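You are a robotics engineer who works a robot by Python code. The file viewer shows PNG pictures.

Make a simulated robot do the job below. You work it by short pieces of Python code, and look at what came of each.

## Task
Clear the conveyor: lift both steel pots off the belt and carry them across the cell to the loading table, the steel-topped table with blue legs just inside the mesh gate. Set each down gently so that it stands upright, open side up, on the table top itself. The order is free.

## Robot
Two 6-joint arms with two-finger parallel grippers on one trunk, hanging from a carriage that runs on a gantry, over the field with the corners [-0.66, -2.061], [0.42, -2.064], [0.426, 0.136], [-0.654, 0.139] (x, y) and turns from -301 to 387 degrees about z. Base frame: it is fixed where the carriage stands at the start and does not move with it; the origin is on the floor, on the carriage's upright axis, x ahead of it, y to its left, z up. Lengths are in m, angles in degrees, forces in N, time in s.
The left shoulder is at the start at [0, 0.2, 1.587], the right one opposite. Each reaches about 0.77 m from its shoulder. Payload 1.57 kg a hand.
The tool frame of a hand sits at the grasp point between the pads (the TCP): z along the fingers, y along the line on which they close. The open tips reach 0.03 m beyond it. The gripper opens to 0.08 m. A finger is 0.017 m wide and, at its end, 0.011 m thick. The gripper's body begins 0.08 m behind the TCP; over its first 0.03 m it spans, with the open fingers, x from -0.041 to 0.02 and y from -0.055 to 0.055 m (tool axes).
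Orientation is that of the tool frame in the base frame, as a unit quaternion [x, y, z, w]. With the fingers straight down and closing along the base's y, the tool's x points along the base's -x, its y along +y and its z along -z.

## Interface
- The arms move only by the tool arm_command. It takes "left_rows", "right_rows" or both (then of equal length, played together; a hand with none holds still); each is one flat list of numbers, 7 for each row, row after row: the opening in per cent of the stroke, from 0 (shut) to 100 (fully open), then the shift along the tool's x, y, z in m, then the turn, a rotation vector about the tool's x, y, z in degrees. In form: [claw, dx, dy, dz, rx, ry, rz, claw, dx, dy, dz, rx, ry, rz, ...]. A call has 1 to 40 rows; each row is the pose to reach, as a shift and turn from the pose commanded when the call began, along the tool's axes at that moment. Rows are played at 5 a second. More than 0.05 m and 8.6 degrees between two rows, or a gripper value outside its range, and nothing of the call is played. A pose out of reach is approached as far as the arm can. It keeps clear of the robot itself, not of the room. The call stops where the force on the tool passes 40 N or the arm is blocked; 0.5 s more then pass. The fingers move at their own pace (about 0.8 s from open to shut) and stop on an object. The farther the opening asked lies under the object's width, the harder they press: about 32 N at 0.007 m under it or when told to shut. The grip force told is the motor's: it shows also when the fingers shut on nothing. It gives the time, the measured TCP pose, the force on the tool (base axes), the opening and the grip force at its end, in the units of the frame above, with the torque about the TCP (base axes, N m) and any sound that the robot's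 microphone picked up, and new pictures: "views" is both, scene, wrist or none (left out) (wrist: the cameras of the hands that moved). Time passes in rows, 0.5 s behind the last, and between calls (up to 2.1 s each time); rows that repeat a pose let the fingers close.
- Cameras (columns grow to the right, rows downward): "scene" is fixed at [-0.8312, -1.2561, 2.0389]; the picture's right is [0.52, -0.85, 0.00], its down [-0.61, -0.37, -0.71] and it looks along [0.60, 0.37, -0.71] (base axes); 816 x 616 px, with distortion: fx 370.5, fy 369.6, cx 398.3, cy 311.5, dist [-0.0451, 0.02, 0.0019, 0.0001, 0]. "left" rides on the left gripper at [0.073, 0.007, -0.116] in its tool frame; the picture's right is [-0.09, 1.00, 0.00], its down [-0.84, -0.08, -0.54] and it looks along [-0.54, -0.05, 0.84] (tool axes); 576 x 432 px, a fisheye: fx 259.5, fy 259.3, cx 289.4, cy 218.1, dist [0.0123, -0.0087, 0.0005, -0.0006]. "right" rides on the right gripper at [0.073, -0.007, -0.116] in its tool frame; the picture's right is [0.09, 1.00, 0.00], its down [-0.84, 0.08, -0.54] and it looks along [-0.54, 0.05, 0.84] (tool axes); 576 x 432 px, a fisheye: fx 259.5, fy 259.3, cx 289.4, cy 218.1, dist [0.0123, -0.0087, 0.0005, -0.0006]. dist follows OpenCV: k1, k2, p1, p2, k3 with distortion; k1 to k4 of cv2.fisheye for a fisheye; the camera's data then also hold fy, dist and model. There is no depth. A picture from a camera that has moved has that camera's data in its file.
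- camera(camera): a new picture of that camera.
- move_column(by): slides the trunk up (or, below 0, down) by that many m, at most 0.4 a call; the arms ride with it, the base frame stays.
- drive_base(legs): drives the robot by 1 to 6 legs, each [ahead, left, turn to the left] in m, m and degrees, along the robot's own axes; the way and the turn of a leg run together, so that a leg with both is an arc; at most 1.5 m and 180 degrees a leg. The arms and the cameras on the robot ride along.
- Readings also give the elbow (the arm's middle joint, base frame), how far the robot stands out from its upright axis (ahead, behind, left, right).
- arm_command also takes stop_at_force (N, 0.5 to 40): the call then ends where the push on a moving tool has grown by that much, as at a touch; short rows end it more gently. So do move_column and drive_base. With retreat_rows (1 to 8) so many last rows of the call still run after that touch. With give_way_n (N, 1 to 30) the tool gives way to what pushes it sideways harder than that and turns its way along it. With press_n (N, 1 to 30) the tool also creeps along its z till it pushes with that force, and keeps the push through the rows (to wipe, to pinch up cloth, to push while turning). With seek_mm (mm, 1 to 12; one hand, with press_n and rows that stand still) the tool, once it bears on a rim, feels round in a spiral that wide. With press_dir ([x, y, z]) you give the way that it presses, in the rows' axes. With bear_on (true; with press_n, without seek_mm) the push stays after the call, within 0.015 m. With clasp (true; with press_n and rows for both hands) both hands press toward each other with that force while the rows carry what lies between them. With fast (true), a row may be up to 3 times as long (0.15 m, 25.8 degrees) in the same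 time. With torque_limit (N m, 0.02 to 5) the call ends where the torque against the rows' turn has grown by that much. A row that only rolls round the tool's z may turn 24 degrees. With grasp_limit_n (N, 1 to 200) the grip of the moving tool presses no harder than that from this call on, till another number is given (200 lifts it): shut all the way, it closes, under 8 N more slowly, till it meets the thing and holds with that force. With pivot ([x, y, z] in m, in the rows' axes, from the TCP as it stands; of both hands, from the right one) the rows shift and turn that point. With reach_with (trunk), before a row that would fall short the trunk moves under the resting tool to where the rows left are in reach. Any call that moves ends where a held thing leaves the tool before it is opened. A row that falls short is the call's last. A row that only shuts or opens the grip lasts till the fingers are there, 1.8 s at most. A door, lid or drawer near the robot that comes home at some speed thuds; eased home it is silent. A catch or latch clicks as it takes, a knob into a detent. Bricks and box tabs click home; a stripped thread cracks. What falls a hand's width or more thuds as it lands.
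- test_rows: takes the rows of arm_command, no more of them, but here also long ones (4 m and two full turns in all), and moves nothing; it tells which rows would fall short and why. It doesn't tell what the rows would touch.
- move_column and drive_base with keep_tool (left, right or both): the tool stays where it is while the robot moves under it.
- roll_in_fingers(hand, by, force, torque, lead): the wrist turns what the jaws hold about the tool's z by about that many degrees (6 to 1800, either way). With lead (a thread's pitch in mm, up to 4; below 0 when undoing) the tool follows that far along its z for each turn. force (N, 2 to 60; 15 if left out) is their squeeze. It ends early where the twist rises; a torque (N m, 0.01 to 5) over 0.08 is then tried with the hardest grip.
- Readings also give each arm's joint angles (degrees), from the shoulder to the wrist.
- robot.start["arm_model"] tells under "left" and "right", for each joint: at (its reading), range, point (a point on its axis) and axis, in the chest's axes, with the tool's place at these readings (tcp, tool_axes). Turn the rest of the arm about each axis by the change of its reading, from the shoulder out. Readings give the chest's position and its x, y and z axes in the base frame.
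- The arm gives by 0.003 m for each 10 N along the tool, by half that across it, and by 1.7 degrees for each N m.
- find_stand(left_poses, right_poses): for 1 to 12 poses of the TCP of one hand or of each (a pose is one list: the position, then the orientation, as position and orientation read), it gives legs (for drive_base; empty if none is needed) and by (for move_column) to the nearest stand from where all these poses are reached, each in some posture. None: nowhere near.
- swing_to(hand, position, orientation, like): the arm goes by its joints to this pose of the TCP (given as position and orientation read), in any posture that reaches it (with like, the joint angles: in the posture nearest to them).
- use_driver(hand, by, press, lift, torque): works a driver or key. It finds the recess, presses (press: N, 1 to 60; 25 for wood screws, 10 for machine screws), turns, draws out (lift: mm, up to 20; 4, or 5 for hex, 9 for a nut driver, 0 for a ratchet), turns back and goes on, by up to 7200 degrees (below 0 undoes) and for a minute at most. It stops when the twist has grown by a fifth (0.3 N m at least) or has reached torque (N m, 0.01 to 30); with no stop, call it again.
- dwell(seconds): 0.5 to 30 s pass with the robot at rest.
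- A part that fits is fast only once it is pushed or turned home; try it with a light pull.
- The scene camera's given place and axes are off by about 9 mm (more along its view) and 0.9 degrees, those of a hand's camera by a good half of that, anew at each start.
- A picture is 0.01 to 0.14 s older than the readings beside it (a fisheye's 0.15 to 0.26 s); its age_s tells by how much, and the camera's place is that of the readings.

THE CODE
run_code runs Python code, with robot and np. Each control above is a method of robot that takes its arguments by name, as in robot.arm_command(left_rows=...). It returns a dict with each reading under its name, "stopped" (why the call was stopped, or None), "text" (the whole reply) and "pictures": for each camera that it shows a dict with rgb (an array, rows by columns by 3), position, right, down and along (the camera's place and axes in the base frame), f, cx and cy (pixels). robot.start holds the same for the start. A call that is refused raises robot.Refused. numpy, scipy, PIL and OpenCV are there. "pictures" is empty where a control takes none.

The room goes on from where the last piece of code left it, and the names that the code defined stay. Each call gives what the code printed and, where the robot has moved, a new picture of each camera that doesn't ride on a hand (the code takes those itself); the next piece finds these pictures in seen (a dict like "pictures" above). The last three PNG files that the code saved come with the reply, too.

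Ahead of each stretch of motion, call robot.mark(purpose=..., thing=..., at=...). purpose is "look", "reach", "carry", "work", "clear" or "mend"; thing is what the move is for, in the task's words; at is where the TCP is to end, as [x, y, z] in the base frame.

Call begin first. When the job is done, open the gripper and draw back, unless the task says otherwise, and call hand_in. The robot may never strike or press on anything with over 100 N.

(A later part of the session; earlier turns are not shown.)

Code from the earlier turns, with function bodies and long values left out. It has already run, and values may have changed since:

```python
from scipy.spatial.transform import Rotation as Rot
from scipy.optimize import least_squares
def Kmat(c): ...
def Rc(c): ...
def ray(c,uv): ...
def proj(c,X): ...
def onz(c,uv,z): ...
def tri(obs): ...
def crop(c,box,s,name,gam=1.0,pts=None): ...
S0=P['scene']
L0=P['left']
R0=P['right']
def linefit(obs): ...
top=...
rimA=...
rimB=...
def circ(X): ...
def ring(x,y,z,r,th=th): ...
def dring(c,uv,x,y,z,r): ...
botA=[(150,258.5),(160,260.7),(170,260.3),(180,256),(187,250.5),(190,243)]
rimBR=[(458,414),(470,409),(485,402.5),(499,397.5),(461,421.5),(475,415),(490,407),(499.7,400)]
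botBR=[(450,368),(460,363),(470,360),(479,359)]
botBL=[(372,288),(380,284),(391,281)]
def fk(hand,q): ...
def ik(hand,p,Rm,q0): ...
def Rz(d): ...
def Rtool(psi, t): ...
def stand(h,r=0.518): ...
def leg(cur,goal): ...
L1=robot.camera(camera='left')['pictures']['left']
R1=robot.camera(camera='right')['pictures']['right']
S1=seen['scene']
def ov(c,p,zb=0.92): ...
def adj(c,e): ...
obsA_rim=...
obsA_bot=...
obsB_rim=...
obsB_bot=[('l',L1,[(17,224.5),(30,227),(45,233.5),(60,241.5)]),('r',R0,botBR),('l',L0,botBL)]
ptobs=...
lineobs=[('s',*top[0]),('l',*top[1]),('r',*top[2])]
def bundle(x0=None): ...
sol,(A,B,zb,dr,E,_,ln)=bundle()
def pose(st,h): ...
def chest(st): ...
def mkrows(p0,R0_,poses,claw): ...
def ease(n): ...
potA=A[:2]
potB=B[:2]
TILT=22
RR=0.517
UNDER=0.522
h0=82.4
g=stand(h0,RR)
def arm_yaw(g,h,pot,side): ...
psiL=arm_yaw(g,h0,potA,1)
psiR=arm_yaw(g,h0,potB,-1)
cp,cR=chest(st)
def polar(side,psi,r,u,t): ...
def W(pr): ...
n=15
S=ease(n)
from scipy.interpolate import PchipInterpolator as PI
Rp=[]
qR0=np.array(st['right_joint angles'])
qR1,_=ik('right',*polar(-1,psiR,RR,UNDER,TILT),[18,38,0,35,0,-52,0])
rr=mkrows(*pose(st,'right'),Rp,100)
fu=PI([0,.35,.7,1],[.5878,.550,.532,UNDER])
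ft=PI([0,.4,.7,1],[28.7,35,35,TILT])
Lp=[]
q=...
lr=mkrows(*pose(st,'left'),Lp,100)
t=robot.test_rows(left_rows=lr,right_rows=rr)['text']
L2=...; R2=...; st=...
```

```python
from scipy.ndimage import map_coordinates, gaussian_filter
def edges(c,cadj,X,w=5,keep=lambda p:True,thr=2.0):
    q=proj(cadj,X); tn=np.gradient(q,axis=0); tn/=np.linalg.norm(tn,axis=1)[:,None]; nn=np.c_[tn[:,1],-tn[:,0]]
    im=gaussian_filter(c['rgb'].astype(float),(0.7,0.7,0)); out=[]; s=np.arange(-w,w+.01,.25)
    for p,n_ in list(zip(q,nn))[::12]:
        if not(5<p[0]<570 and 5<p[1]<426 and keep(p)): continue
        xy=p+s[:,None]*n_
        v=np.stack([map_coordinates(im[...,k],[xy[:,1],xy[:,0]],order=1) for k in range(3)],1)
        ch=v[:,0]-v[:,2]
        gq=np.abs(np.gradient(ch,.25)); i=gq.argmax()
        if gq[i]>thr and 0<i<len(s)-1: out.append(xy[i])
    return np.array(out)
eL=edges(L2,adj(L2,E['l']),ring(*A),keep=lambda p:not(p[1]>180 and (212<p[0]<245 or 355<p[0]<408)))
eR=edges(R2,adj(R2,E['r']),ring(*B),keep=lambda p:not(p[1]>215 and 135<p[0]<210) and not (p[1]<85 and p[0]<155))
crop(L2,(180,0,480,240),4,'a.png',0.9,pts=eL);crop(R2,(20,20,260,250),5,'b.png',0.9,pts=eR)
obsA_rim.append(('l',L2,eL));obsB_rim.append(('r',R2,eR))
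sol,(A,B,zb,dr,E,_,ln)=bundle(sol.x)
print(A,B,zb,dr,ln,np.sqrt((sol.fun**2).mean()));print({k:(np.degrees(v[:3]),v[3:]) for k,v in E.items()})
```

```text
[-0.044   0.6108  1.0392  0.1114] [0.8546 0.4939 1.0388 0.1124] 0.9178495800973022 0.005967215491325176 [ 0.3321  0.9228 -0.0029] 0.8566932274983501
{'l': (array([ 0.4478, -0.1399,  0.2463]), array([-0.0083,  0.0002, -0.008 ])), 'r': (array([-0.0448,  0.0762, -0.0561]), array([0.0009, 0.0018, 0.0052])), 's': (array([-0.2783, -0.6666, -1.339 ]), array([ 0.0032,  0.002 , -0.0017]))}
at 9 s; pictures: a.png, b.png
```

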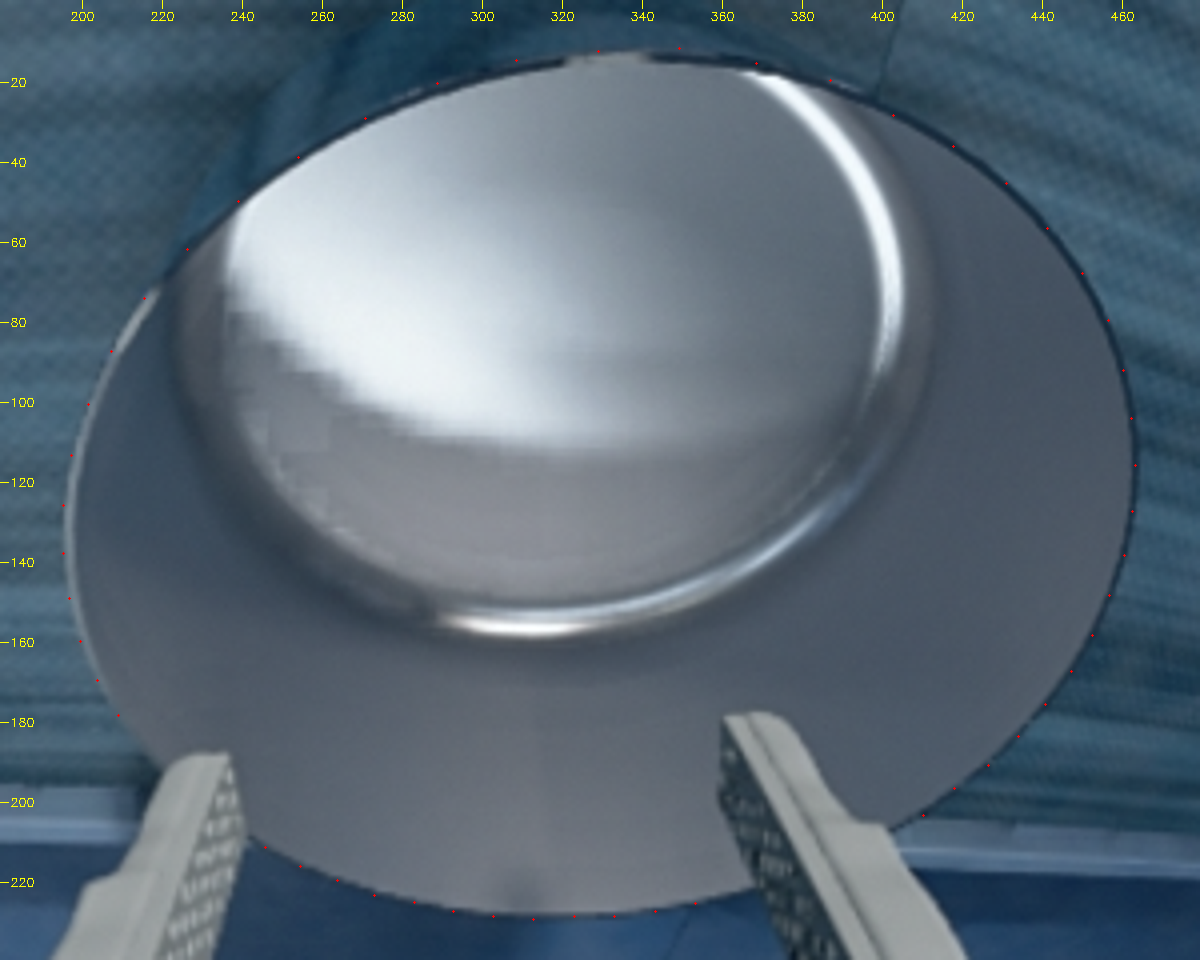

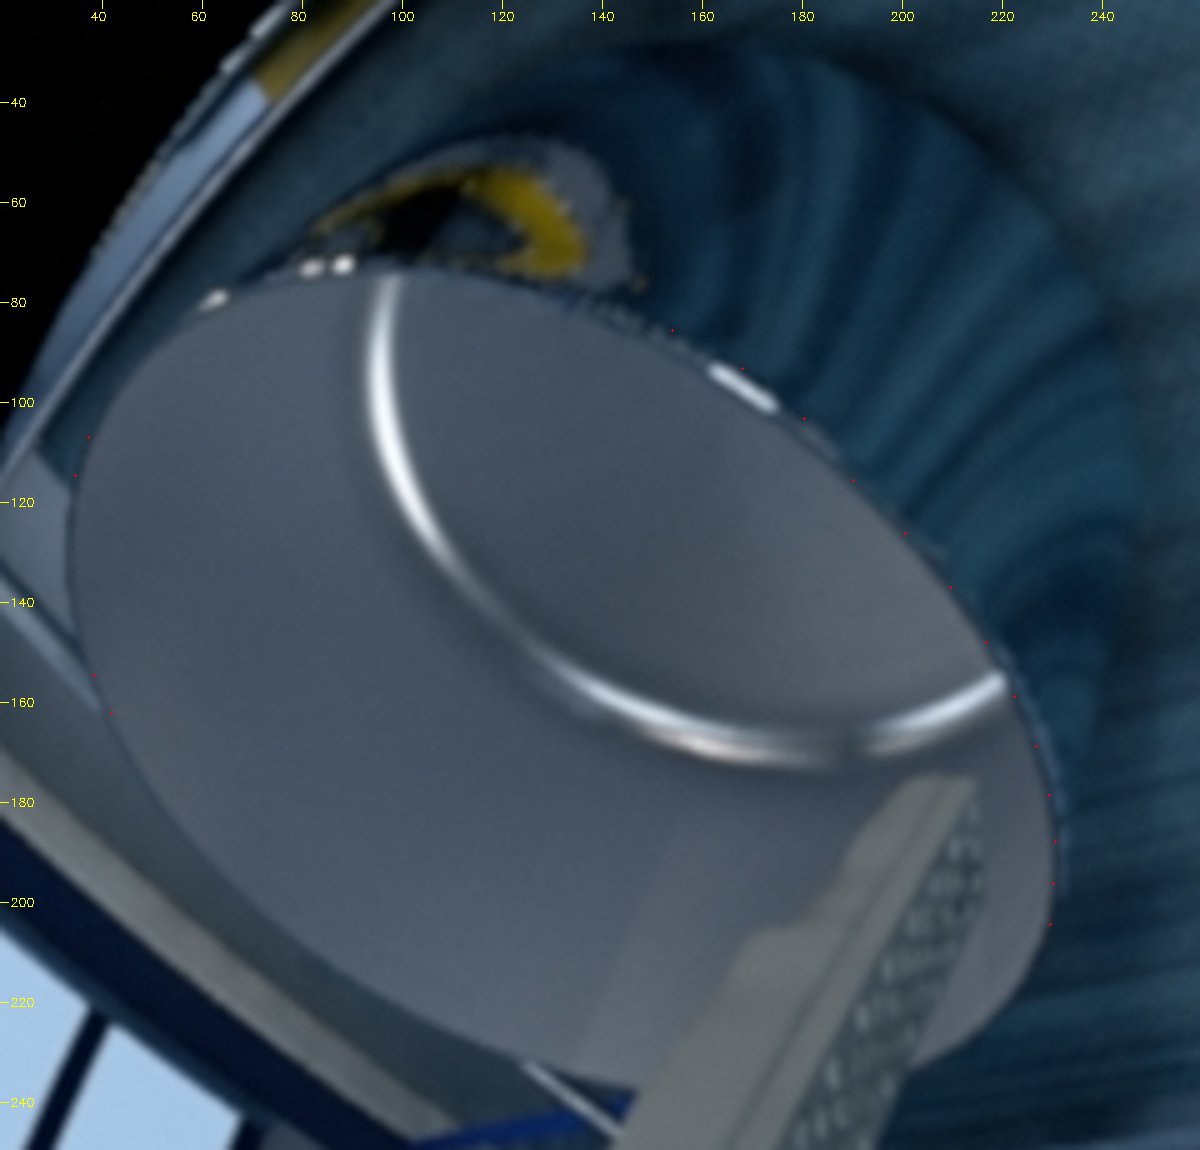

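```python
potA=A[:2];potB=B[:2];RW=0.1108;ZR=1.039;ZG=0.988
def grasp(pot,side,psi_w,t,z):
    # psi_w: world heading of the wall tangent; the wall's mid-contact (11 mm above the TCP) is put on the tangent line
    R=Rtool(psi_w,t); f_=Rz(psi_w)[:2,0]; l_=Rz(psi_w)[:2,1]
    p=pot-side*l_*(RW-0.0003)+f_*0.011*np.tan(np.radians(t))
    return np.r_[p,z],R
def solveq(hand,c,Rch,pr): return ik(hand,Rch.T@(pr[0]-c),Rch.T@pr[1],[17,42,0,28,0,-53,0])
def findpsi(hand,pot,side,c,Rch,t,z,j5=-53.5):
    best=None
    for ps in np.arange(-10,50,1.0):
        sh=c[:2]+Rch[:2,:2]@[0,.2*side]; d=pot-sh; base=np.degrees(np.arctan2(d[1],d[0]))-side*np.degrees(np.arcsin(RW/np.linalg.norm(d)))
        pw=base-side*ps
        q,e=solveq(hand,c,Rch,grasp(pot,side,pw,t,z))
        if e<0.05 and q[3]>18 and q[5]>-55 : print(hand,ps,round(pw,1),q.round(1))
for gxy in ((0.350,0.12),(0.345,0.065)):
  for t in (12,14):
    print(gxy,t)
    c=np.r_[gxy,1.6327]
    findpsi('left',potA,1,c,Rz(82.5),t,1.078);findpsi('right',potB,-1,c,Rz(82.5),t,1.078)
pl=grasp(potA,1,90,13,1.078);pr=grasp(potB,-1,75,13,1.078)
print(robot.find_stand(left_poses=[list(pl[0])+list(Rot.from_matrix(pl[1]).as_quat())],right_poses=[list(pr[0])+list(Rot.from_matrix(pr[1]).as_quat())])['text'])
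crop(R0,(430,230,530,350),8,'a.png',0.7);crop(L1,(0,140,110,230),9,'b.png',0.7);crop(S1,(260,150,350,230),11,'c.png',0.7)
```

```text
(0.35, 0.12) 12
left 12.0 88.1 [ 19.3  43.1   0.   20.    3.6 -51.5 -15.6]
left 13.0 87.1 [ 19.5  41.1   0.   24.2   3.8 -53.8 -16.7]
right 12.0 77.3 [ 18.9  42.4   0.   21.5   3.6 -52.3 -15.6]
right 13.0 78.3 [ 19.1  40.7   0.   25.2   3.8 -54.3 -16.7]
(0.35, 0.12) 14
left 9.0 91.1 [ 19.   42.1   0.   21.7   3.3 -50.  -12.2]
left 10.0 90.1 [ 19.2  40.4   0.   25.3   3.5 -52.  -13.4]
left 11.0 89.1 [ 19.3  39.1   0.   28.    3.8 -53.5 -14.6]
left 12.0 88.1 [ 19.5  38.    0.   30.2   4.1 -54.7 -15.9]
right 9.0 74.3 [ 18.6  41.5   0.   22.9   3.2 -50.7 -12.1]
right 10.0 75.3 [ 18.8  40.    0.   26.2   3.5 -52.5 -13.4]
right 11.0 76.3 [ 19.   38.7   0.   28.7   3.8 -53.8 -14.6]
right 12.0 77.3 [ 19.1  37.7   0.   30.8   4.1 -55.  -15.8]
(0.345, 0.065) 12
(0.345, 0.065) 14
legs: None
by: None
at 9 s; pictures: scene, a.png, b.png, c.png
```

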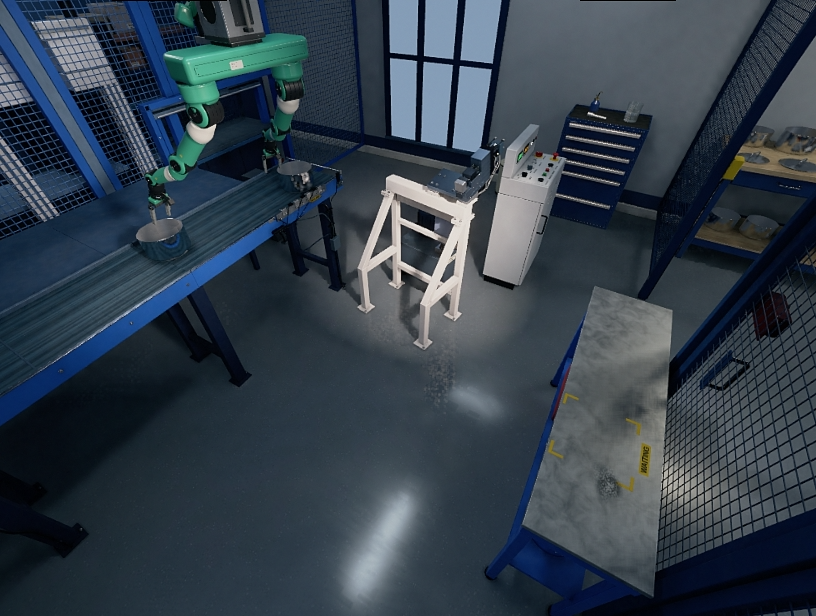

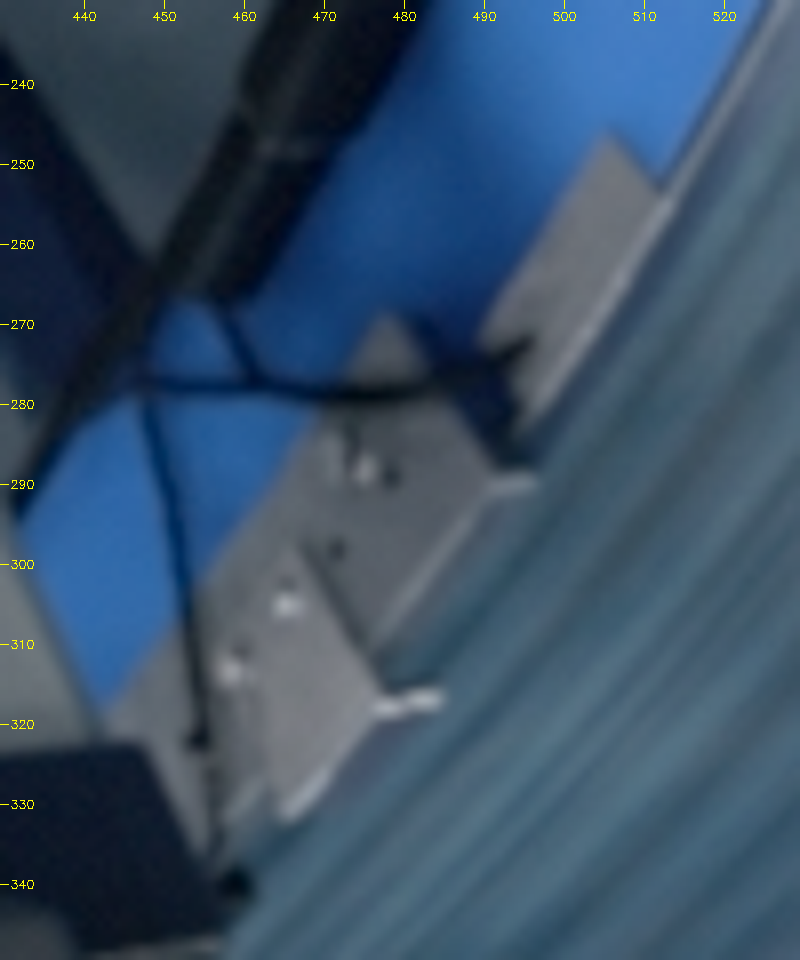

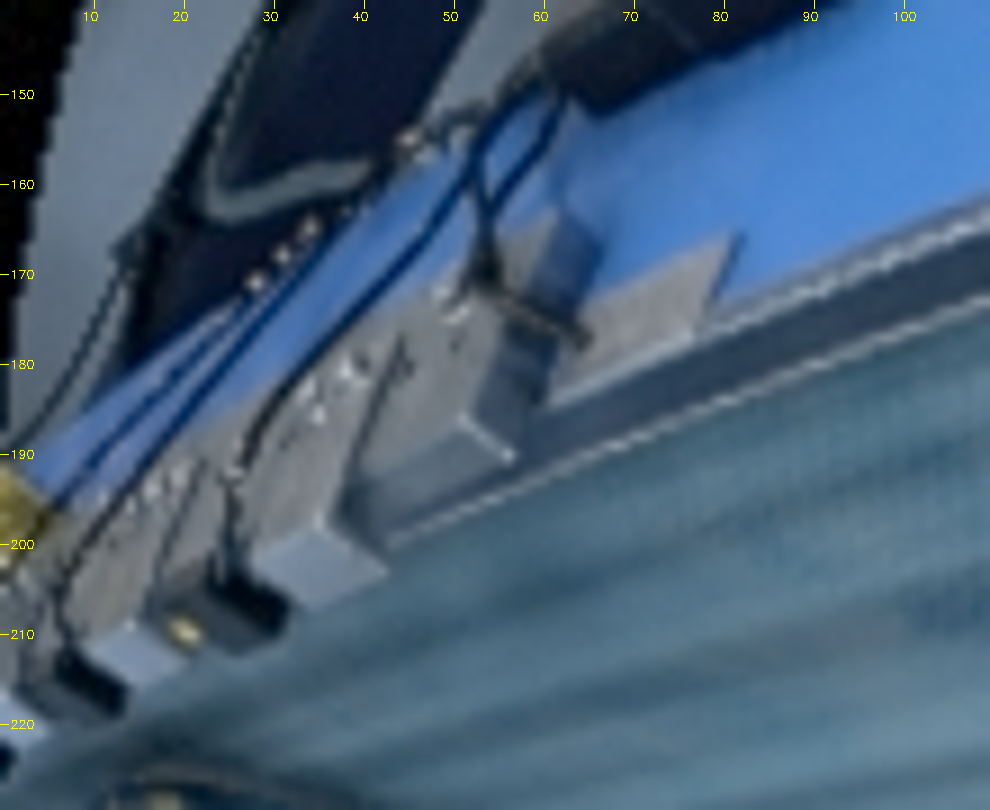

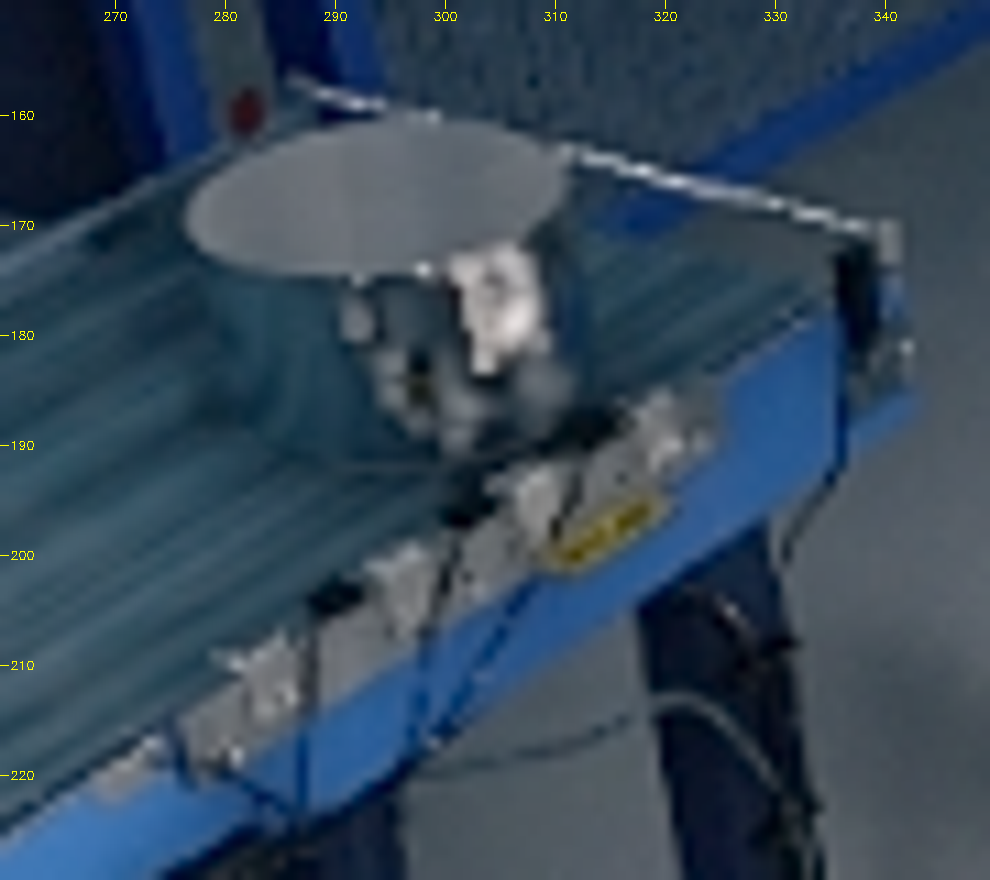

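```python
print(tri([(adj(R0,E['r']),(477.5,318)),(adj(L1,E['l']),(35.5,198.5))]))
robot.mark(purpose='reach',thing='rims of both steel pots',at=[0.067,0.612,0.988])
cur=[0.277,0.0594,82.47]
lg=leg(cur,(0.351,0.124,82.47));print(lg)
st=robot.drive_base(legs=[lg]);print(st['text'])
L3=robot.camera(camera='left')['pictures']['left'];R3=robot.camera(camera='right')['pictures']['right']
crop(L3,(0,0,576,432),2,'l.png',0.8,pts=ov(adj(L3,E['l']),A,zb));crop(R3,(0,0,576,432),2,'r.png',0.8,pts=ov(adj(R3,E['r']),B,zb))
```

```text
(array([0.526 , 0.3241, 0.9432]), [array([0.1, 0.2]), array([ 0.1, -0.3])])
[0.07374026601263158, -0.06489632630886225, 0.0]
time: 10.0
left_position: [0.0635, 0.6593, 1.1099]
left_orientation: [0.75, -0.633, -0.146, -0.125]
left_force: [0.5, 0.5, -0.1]
left_ft_torque: [-0.04, 0.0, -0.01]
left_width: 0.0798
left_gripper_force: 0.0
left_joint angles: [17.6, 38.8, 0.0, 35.0, 0.3, -51.6, -0.5]
left_elbow: [0.1151, 0.3604, 1.4161]
right_position: [0.7607, 0.5688, 1.11]
right_orientation: [-0.532, 0.825, 0.104, 0.159]
right_force: [-0.2, -0.9, -0.3]
right_ft_torque: [-0.01, -0.02, -0.01]
right_width: 0.0801
right_gripper_force: 0.2
right_joint angles: [16.6, 39.3, 0.0, 33.8, 0.0, -51.1, 0.2]
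right_elbow: [0.6367, 0.2959, 1.417]
trunk travel left (down, up): [-0.632, 0.004]
robot x, y, heading: [0.3519, 0.1206, 82.5]
stands out: [0.528, 0.094, 0.41, 0.402]
chest position: [0.3506, 0.1233, 1.6329]
chest axes: [[0.1312, 0.9914, 0.0], [-0.9914, 0.1312, 0.0], [0.0, 0.0, 1.0]]
at 10 s; pictures: scene, l.png, r.png
```

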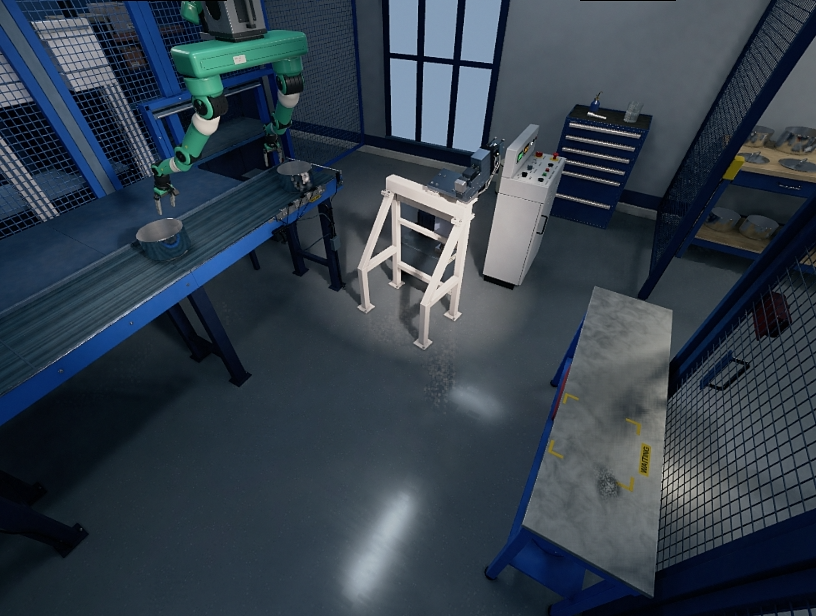

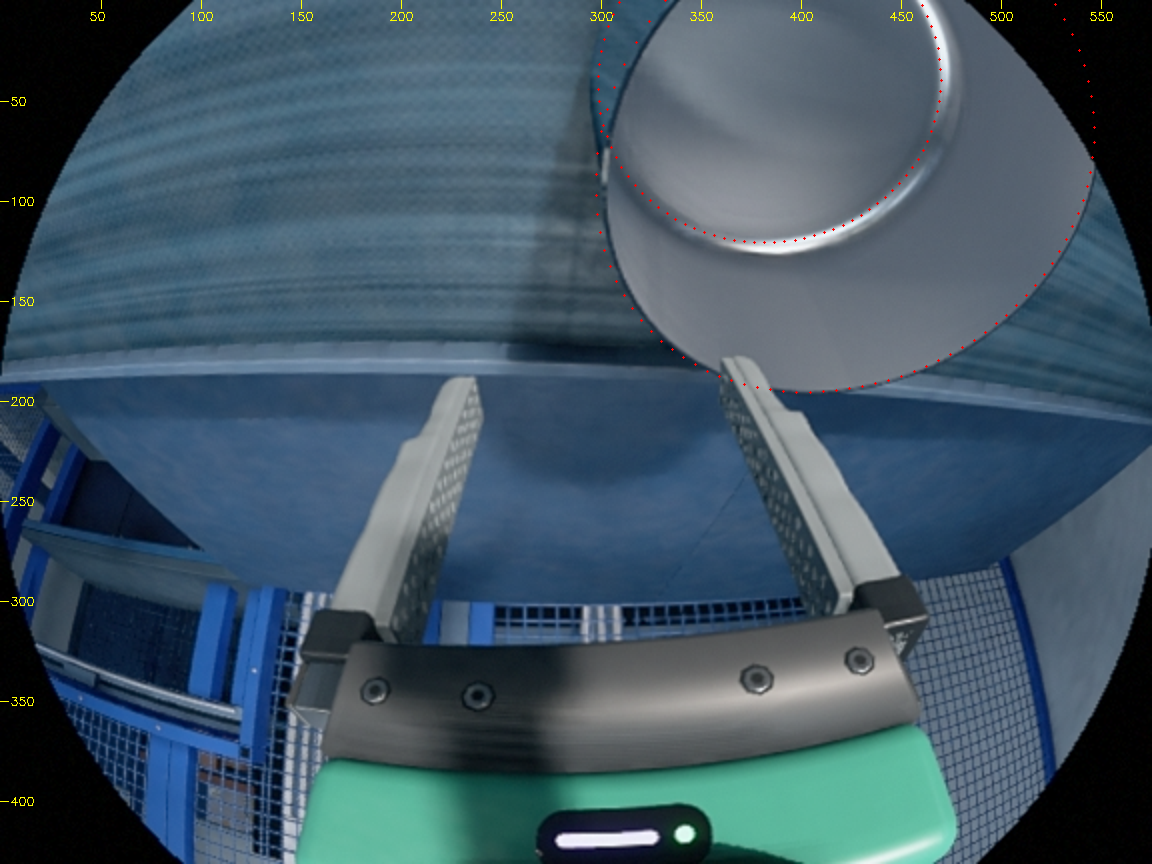

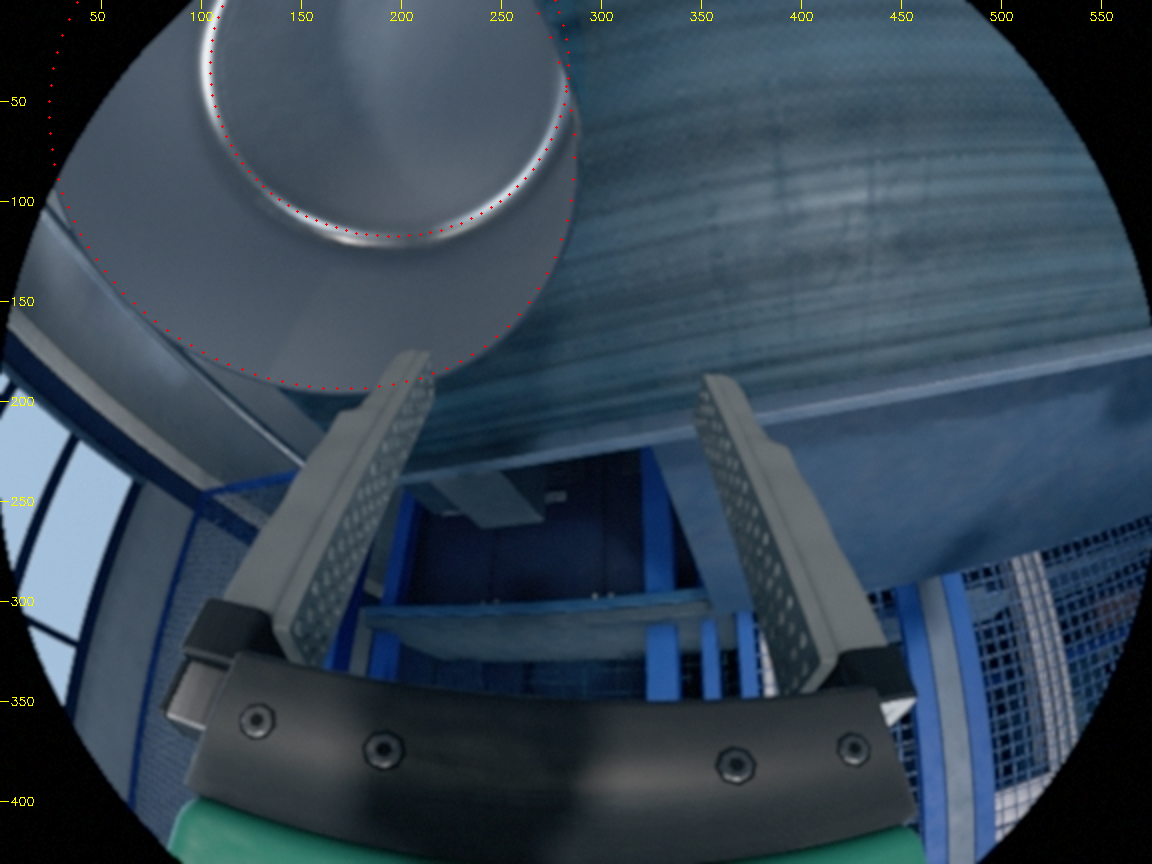

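```python
def fingerpts(st,h):
    p,R=pose(st,h); w=st[h+'_width']/2
    return np.array([p+R@[x,y,z] for y in(-w,w) for x in(-.0085,.0085) for z in np.arange(0.03,-0.081,-0.01)])
crop(L3,(170,160,450,330),4,'a.png',0.8,pts=proj(adj(L3,E['l']),fingerpts(st,'left')))
crop(R3,(130,160,430,360),4,'b.png',0.8,pts=proj(adj(R3,E['r']),fingerpts(st,'right')))
cp,cR=chest(st)
findpsi('left',potA,1,cp,cR,13,1.078);findpsi('right',potB,-1,cp,cR,13,1.078)
```

```text
left 9.0 91.3 [ 19.1  42.2   0.   21.7   3.  -51.1 -11.9]
left 10.0 90.3 [ 19.3  40.4   0.   25.4   3.2 -53.1 -13.1]
left 11.0 89.3 [ 19.4  39.1   0.   28.1   3.5 -54.5 -14.3]
right 9.0 74.2 [ 18.6  41.7   0.   22.8   2.9 -51.7 -11.9]
right 10.0 75.2 [ 18.8  40.1   0.   26.1   3.2 -53.5 -13.1]
right 11.0 76.2 [ 18.9  38.9   0.   28.7   3.4 -54.9 -14.3]
at 10 s; pictures: a.png, b.png
```

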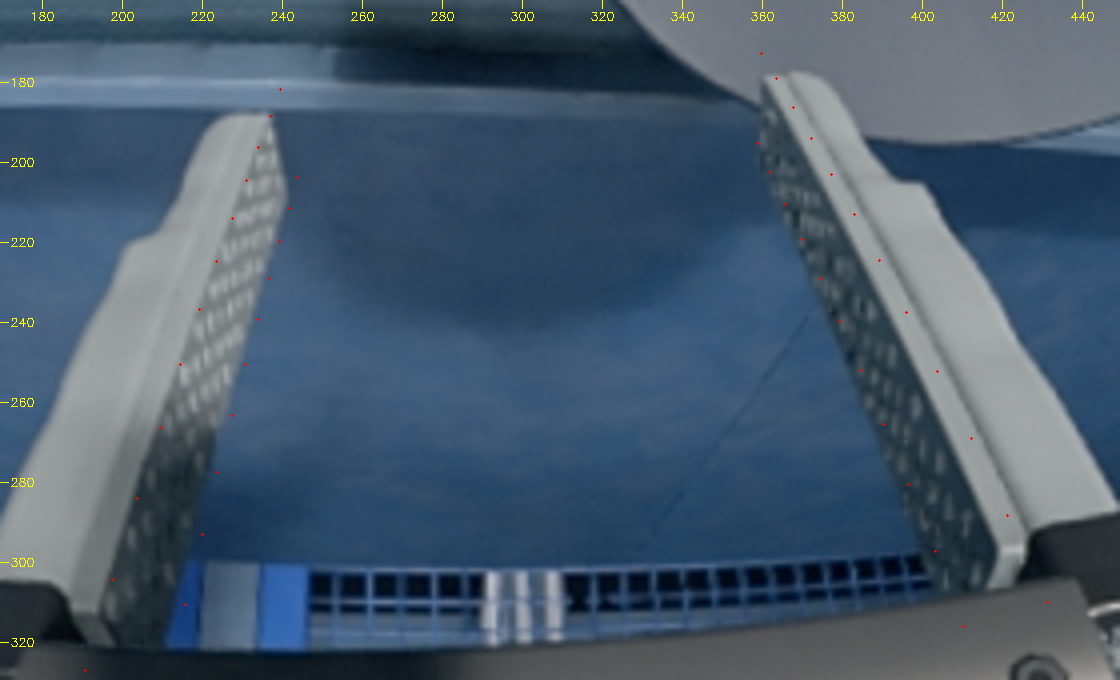

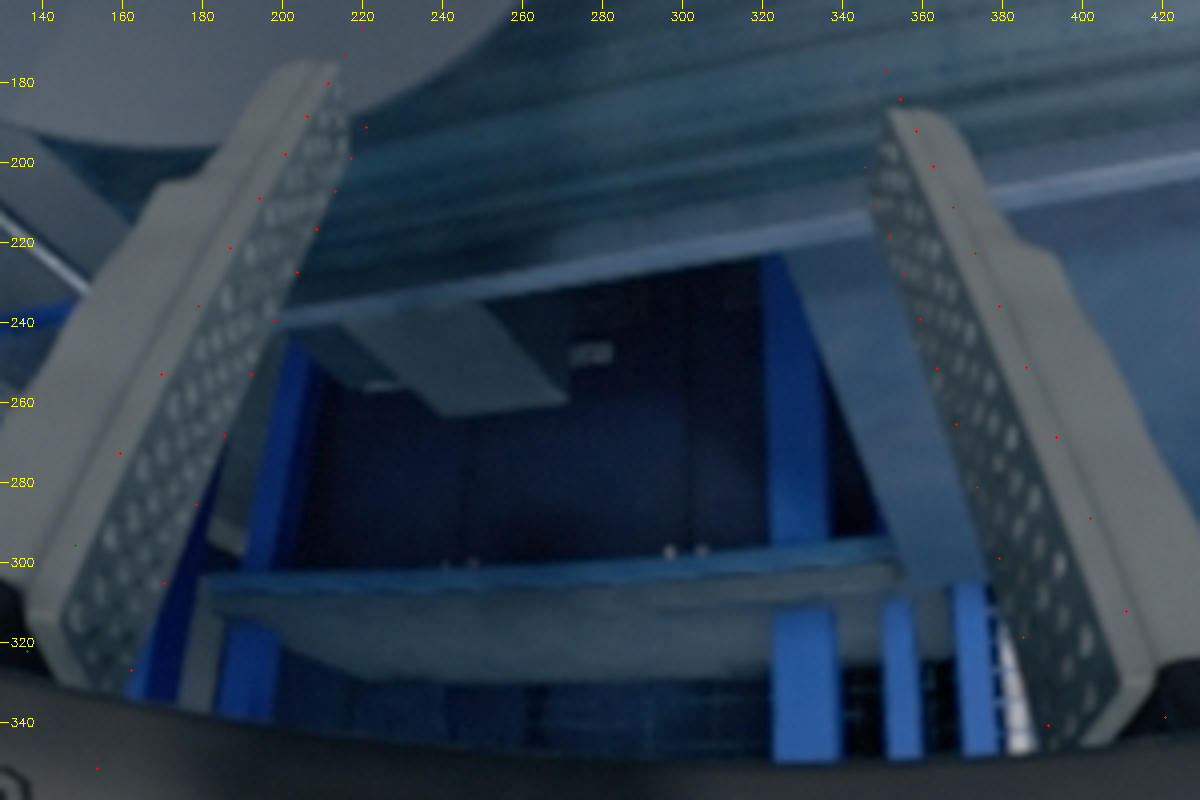

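```python
from scipy.spatial.transform import Slerp
def line(a,b,S):
    sl=Slerp([0,1],Rot.from_matrix([a[1],b[1]])); return [(a[0]+(b[0]-a[0])*s,sl(min(1,s)).as_matrix()) for s in S]
gL=grasp(potA,1,90.4,13,1.078);gR=grasp(potB,-1,75.1,13,1.078)
S=ease(5)
Lp=line(pose(st,'left'),gL,S);Rp=line(pose(st,'right'),gR,S)
for a,b in zip(Lp,Rp): print(solveq('left',cp,cR,a)[0].round(1),solveq('right',cp,cR,b)[0].round(1))
lr=mkrows(*pose(st,'left'),Lp,80);rr=mkrows(*pose(st,'right'),Rp,80)
t=robot.test_rows(left_rows=lr,right_rows=rr)['text'];print(t,gL[0],gR[0])
if t.startswith('every row'):
    robot.mark(purpose='reach',thing='rims of both steel pots',at=[float(gL[0][0]),float(gL[0][1]),0.988])
    st=robot.arm_command(left_rows=lr,right_rows=rr);print(st['text'])
    ok=all(np.linalg.norm(pose(st,h)[0]-g_[0])<0.006 for h,g_ in(('left',gL),('right',gR)))
    if ok:
        st=robot.move_column(by=-0.09);print(st['text'])
    L4=robot.camera(camera='left')['pictures']['left'];R4=robot.camera(camera='right')['pictures']['right']
    crop(L4,(0,0,576,432),2,'l.png',0.8,pts=ov(adj(L4,E['l']),A,zb));crop(R4,(0,0,576,432),2,'r.png',0.8,pts=ov(adj(R4,E['r']),B,zb))
```

```text
[ 17.8  39.3   0.   32.9   0.8 -51.   -1.9] [ 17.   39.4   0.   32.8   0.6 -51.3  -1.4]
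[ 18.2  39.2   0.   31.9   1.7 -52.2  -5.1] [ 17.5  39.2   0.   32.    1.5 -52.4  -4.7]
[ 18.7  39.4   0.   29.7   2.5 -53.1  -8.8] [ 18.1  39.3   0.   30.    2.4 -53.3  -8.7]
[ 19.1  40.1   0.   26.7   3.  -53.1 -11.8] [ 18.6  39.8   0.   27.4   3.  -53.5 -11.8]
[ 19.2  40.6   0.   25.    3.2 -52.9 -12.9] [ 18.7  40.2   0.   25.9   3.2 -53.4 -13. ]
every row is in reach [0.0665 0.6141 1.078 ] [0.7484 0.5248 1.078 ]
time: 11.4
left_position: [0.066, 0.614, 1.079]
left_orientation: [0.705, -0.7, -0.08, -0.079]
left_force: [-0.4, -0.8, -0.5]
left_ft_torque: [-0.02, 0.02, 0.03]
left_width: 0.0641
left_gripper_force: 0.0
left_joint angles: [19.4, 39.0, 0.0, 28.7, 3.1, -55.1, -13.1]
left_elbow: [0.1082, 0.3616, 1.4169]
right_position: [0.7463, 0.5247, 1.078]
right_orientation: [-0.604, 0.789, 0.071, 0.091]
right_force: [-0.5, 0.3, -0.2]
right_ft_torque: [0.01, -0.01, 0.01]
right_width: 0.0639
right_gripper_force: 0.1
right_joint angles: [18.6, 39.2, 0.0, 28.0, 3.2, -54.3, -12.8]
right_elbow: [0.647, 0.293, 1.4185]
left joints allow a turn about the tool's z of: [160.0, -180.0]
right joints allow a turn about the tool's z of: [180.0, -160.0]
trunk travel left (down, up): [-0.632, 0.004]
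robot x, y, heading: [0.3521, 0.1209, 82.5]
stands out: [0.474, 0.094, 0.394, 0.388]
chest position: [0.3508, 0.1237, 1.633]
chest axes: [[0.1312, 0.9914, 0.0001], [-0.9914, 0.1312, 0.0], [0.0, -0.0001, 1.0]]
time: 13.1
left_position: [0.0665, 0.6128, 0.9903]
left_orientation: [0.705, -0.7, -0.08, -0.079]
left_force: [0.0, 0.1, -0.6]
left_ft_torque: [0.03, 0.02, -0.02]
left_width: 0.0641
left_gripper_force: 0.2
left_joint angles: [19.3, 39.2, 0.0, 28.2, 3.1, -54.8, -13.0]
left_elbow: [0.1101, 0.3631, 1.3298]
right_position: [0.7495, 0.5254, 0.9881]
right_orientation: [-0.603, 0.789, 0.07, 0.09]
right_force: [0.7, 0.5, 0.0]
right_ft_torque: [0.02, 0.0, 0.05]
right_width: 0.0639
right_gripper_force: 0.1
right_joint angles: [18.7, 39.4, 0.0, 27.6, 3.2, -54.2, -12.8]
right_elbow: [0.6447, 0.2934, 1.3277]
trunk travel left (down, up): [-0.542, 0.094]
robot x, y, heading: [0.3521, 0.1209, 82.5]
stands out: [0.473, 0.094, 0.394, 0.388]
chest position: [0.3506, 0.1241, 1.5431]
chest axes: [[0.1312, 0.9914, -0.0001], [-0.9914, 0.1312, 0.0], [0.0, 0.0001, 1.0]]
at 13 s; pictures: scene, l.png, r.png
```

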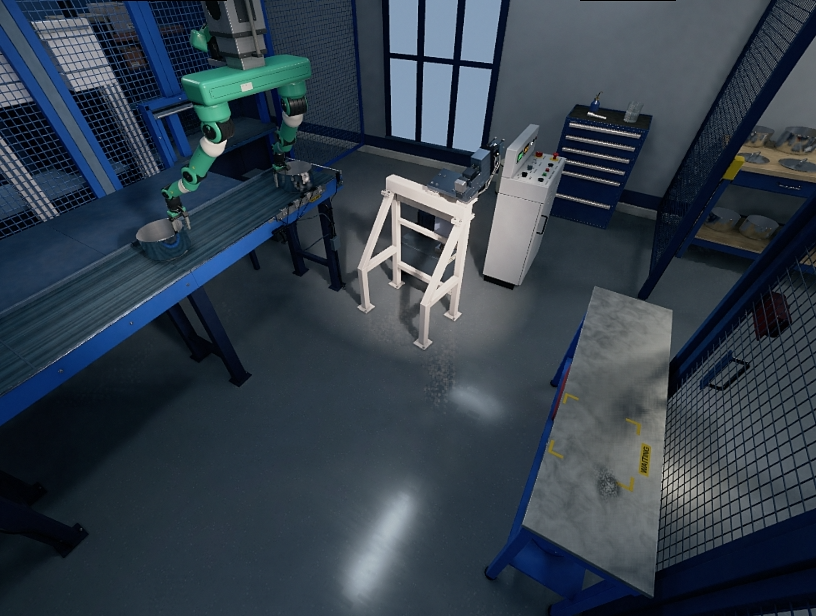

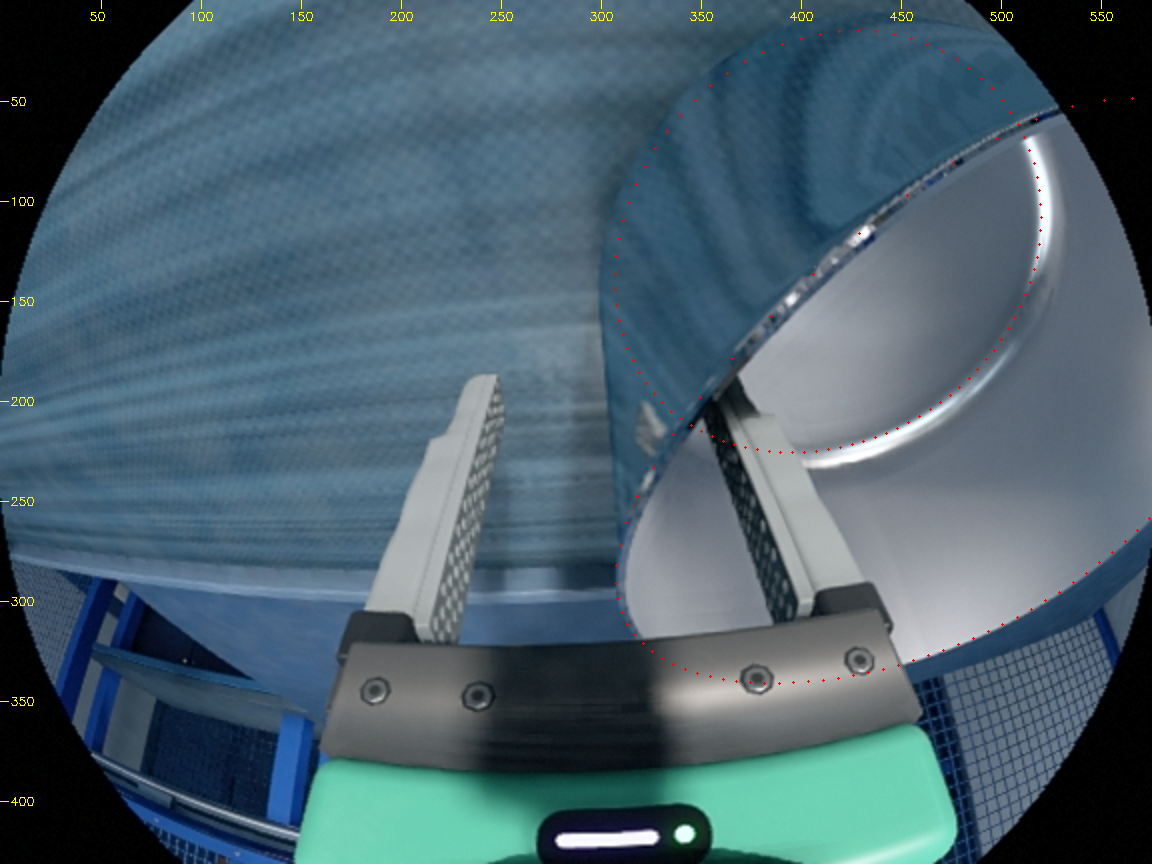

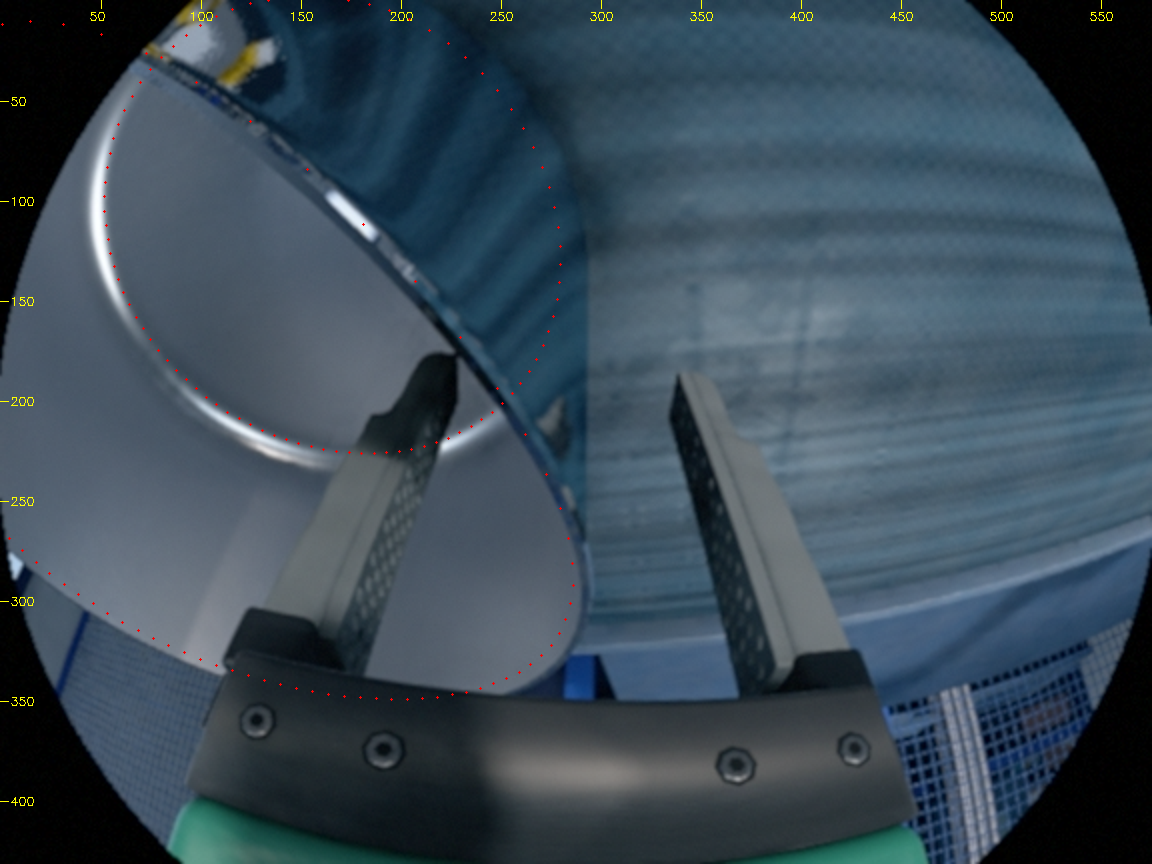

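```python
cl=[60,35,15,0,0,0,0]; sh=[.4,.8,1,1,1,1,1]
lr=sum([[c,0,0.0015*s,0,0,0,0] for c,s in zip(cl,sh)],[]);rr=sum([[c,0,0.0045*s,0,0,0,0] for c,s in zip(cl,sh)],[])
robot.mark(purpose='reach',thing='rims of both steel pots',at=[0.065,0.613,0.99])
st=robot.arm_command(left_rows=lr,right_rows=rr,views='wrist');print(st['text']); stG=st
L5=st['pictures']['left'];R5=st['pictures']['right']
crop(L5,(0,0,576,432),2,'l.png',0.8,pts=ov(adj(L5,E['l']),A,zb));crop(R5,(0,0,576,432),2,'r.png',0.8,pts=ov(adj(R5,E['r']),B,zb))
```

```text
time: 15.5
left_position: [0.0633, 0.6126, 0.9878]
left_orientation: [0.708, -0.697, -0.08, -0.077]
left_force: [-1.6, -3.2, 1.9]
left_mean force: [-1.89, -1.88, 1.82]
left_ft_torque: [0.09, 0.22, 0.24]
left_width: 0.0047
left_gripper_force: 32.1
left_joint angles: [19.5, 39.7, 0.0, 27.3, 2.8, -54.3, -12.6]
left_elbow: [0.1086, 0.3623, 1.3289]
right_position: [0.7431, 0.5258, 0.9891]
right_orientation: [-0.603, 0.79, 0.069, 0.091]
right_force: [1.8, -1.7, 0.1]
right_mean force: [1.95, -1.56, 1.16]
right_ft_torque: [0.17, 0.49, 0.09]
right_width: 0.0052
right_gripper_force: 31.8
right_joint angles: [18.1, 38.7, 0.0, 29.2, 2.8, -55.0, -11.6]
right_elbow: [0.6415, 0.2936, 1.3264]
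left joints allow a turn about the tool's z of: [160.0, -180.0]
right joints allow a turn about the tool's z of: [180.0, -160.0]
trunk travel left (down, up): [-0.542, 0.094]
robot x, y, heading: [0.3521, 0.1209, 82.5]
stands out: [0.474, 0.094, 0.389, 0.378]
chest position: [0.3506, 0.124, 1.5431]
chest axes: [[0.1312, 0.9914, -0.0003], [-0.9914, 0.1312, 0.0], [0.0, 0.0003, 1.0]]
at 16 s; pictures: scene, l.png, r.png
```

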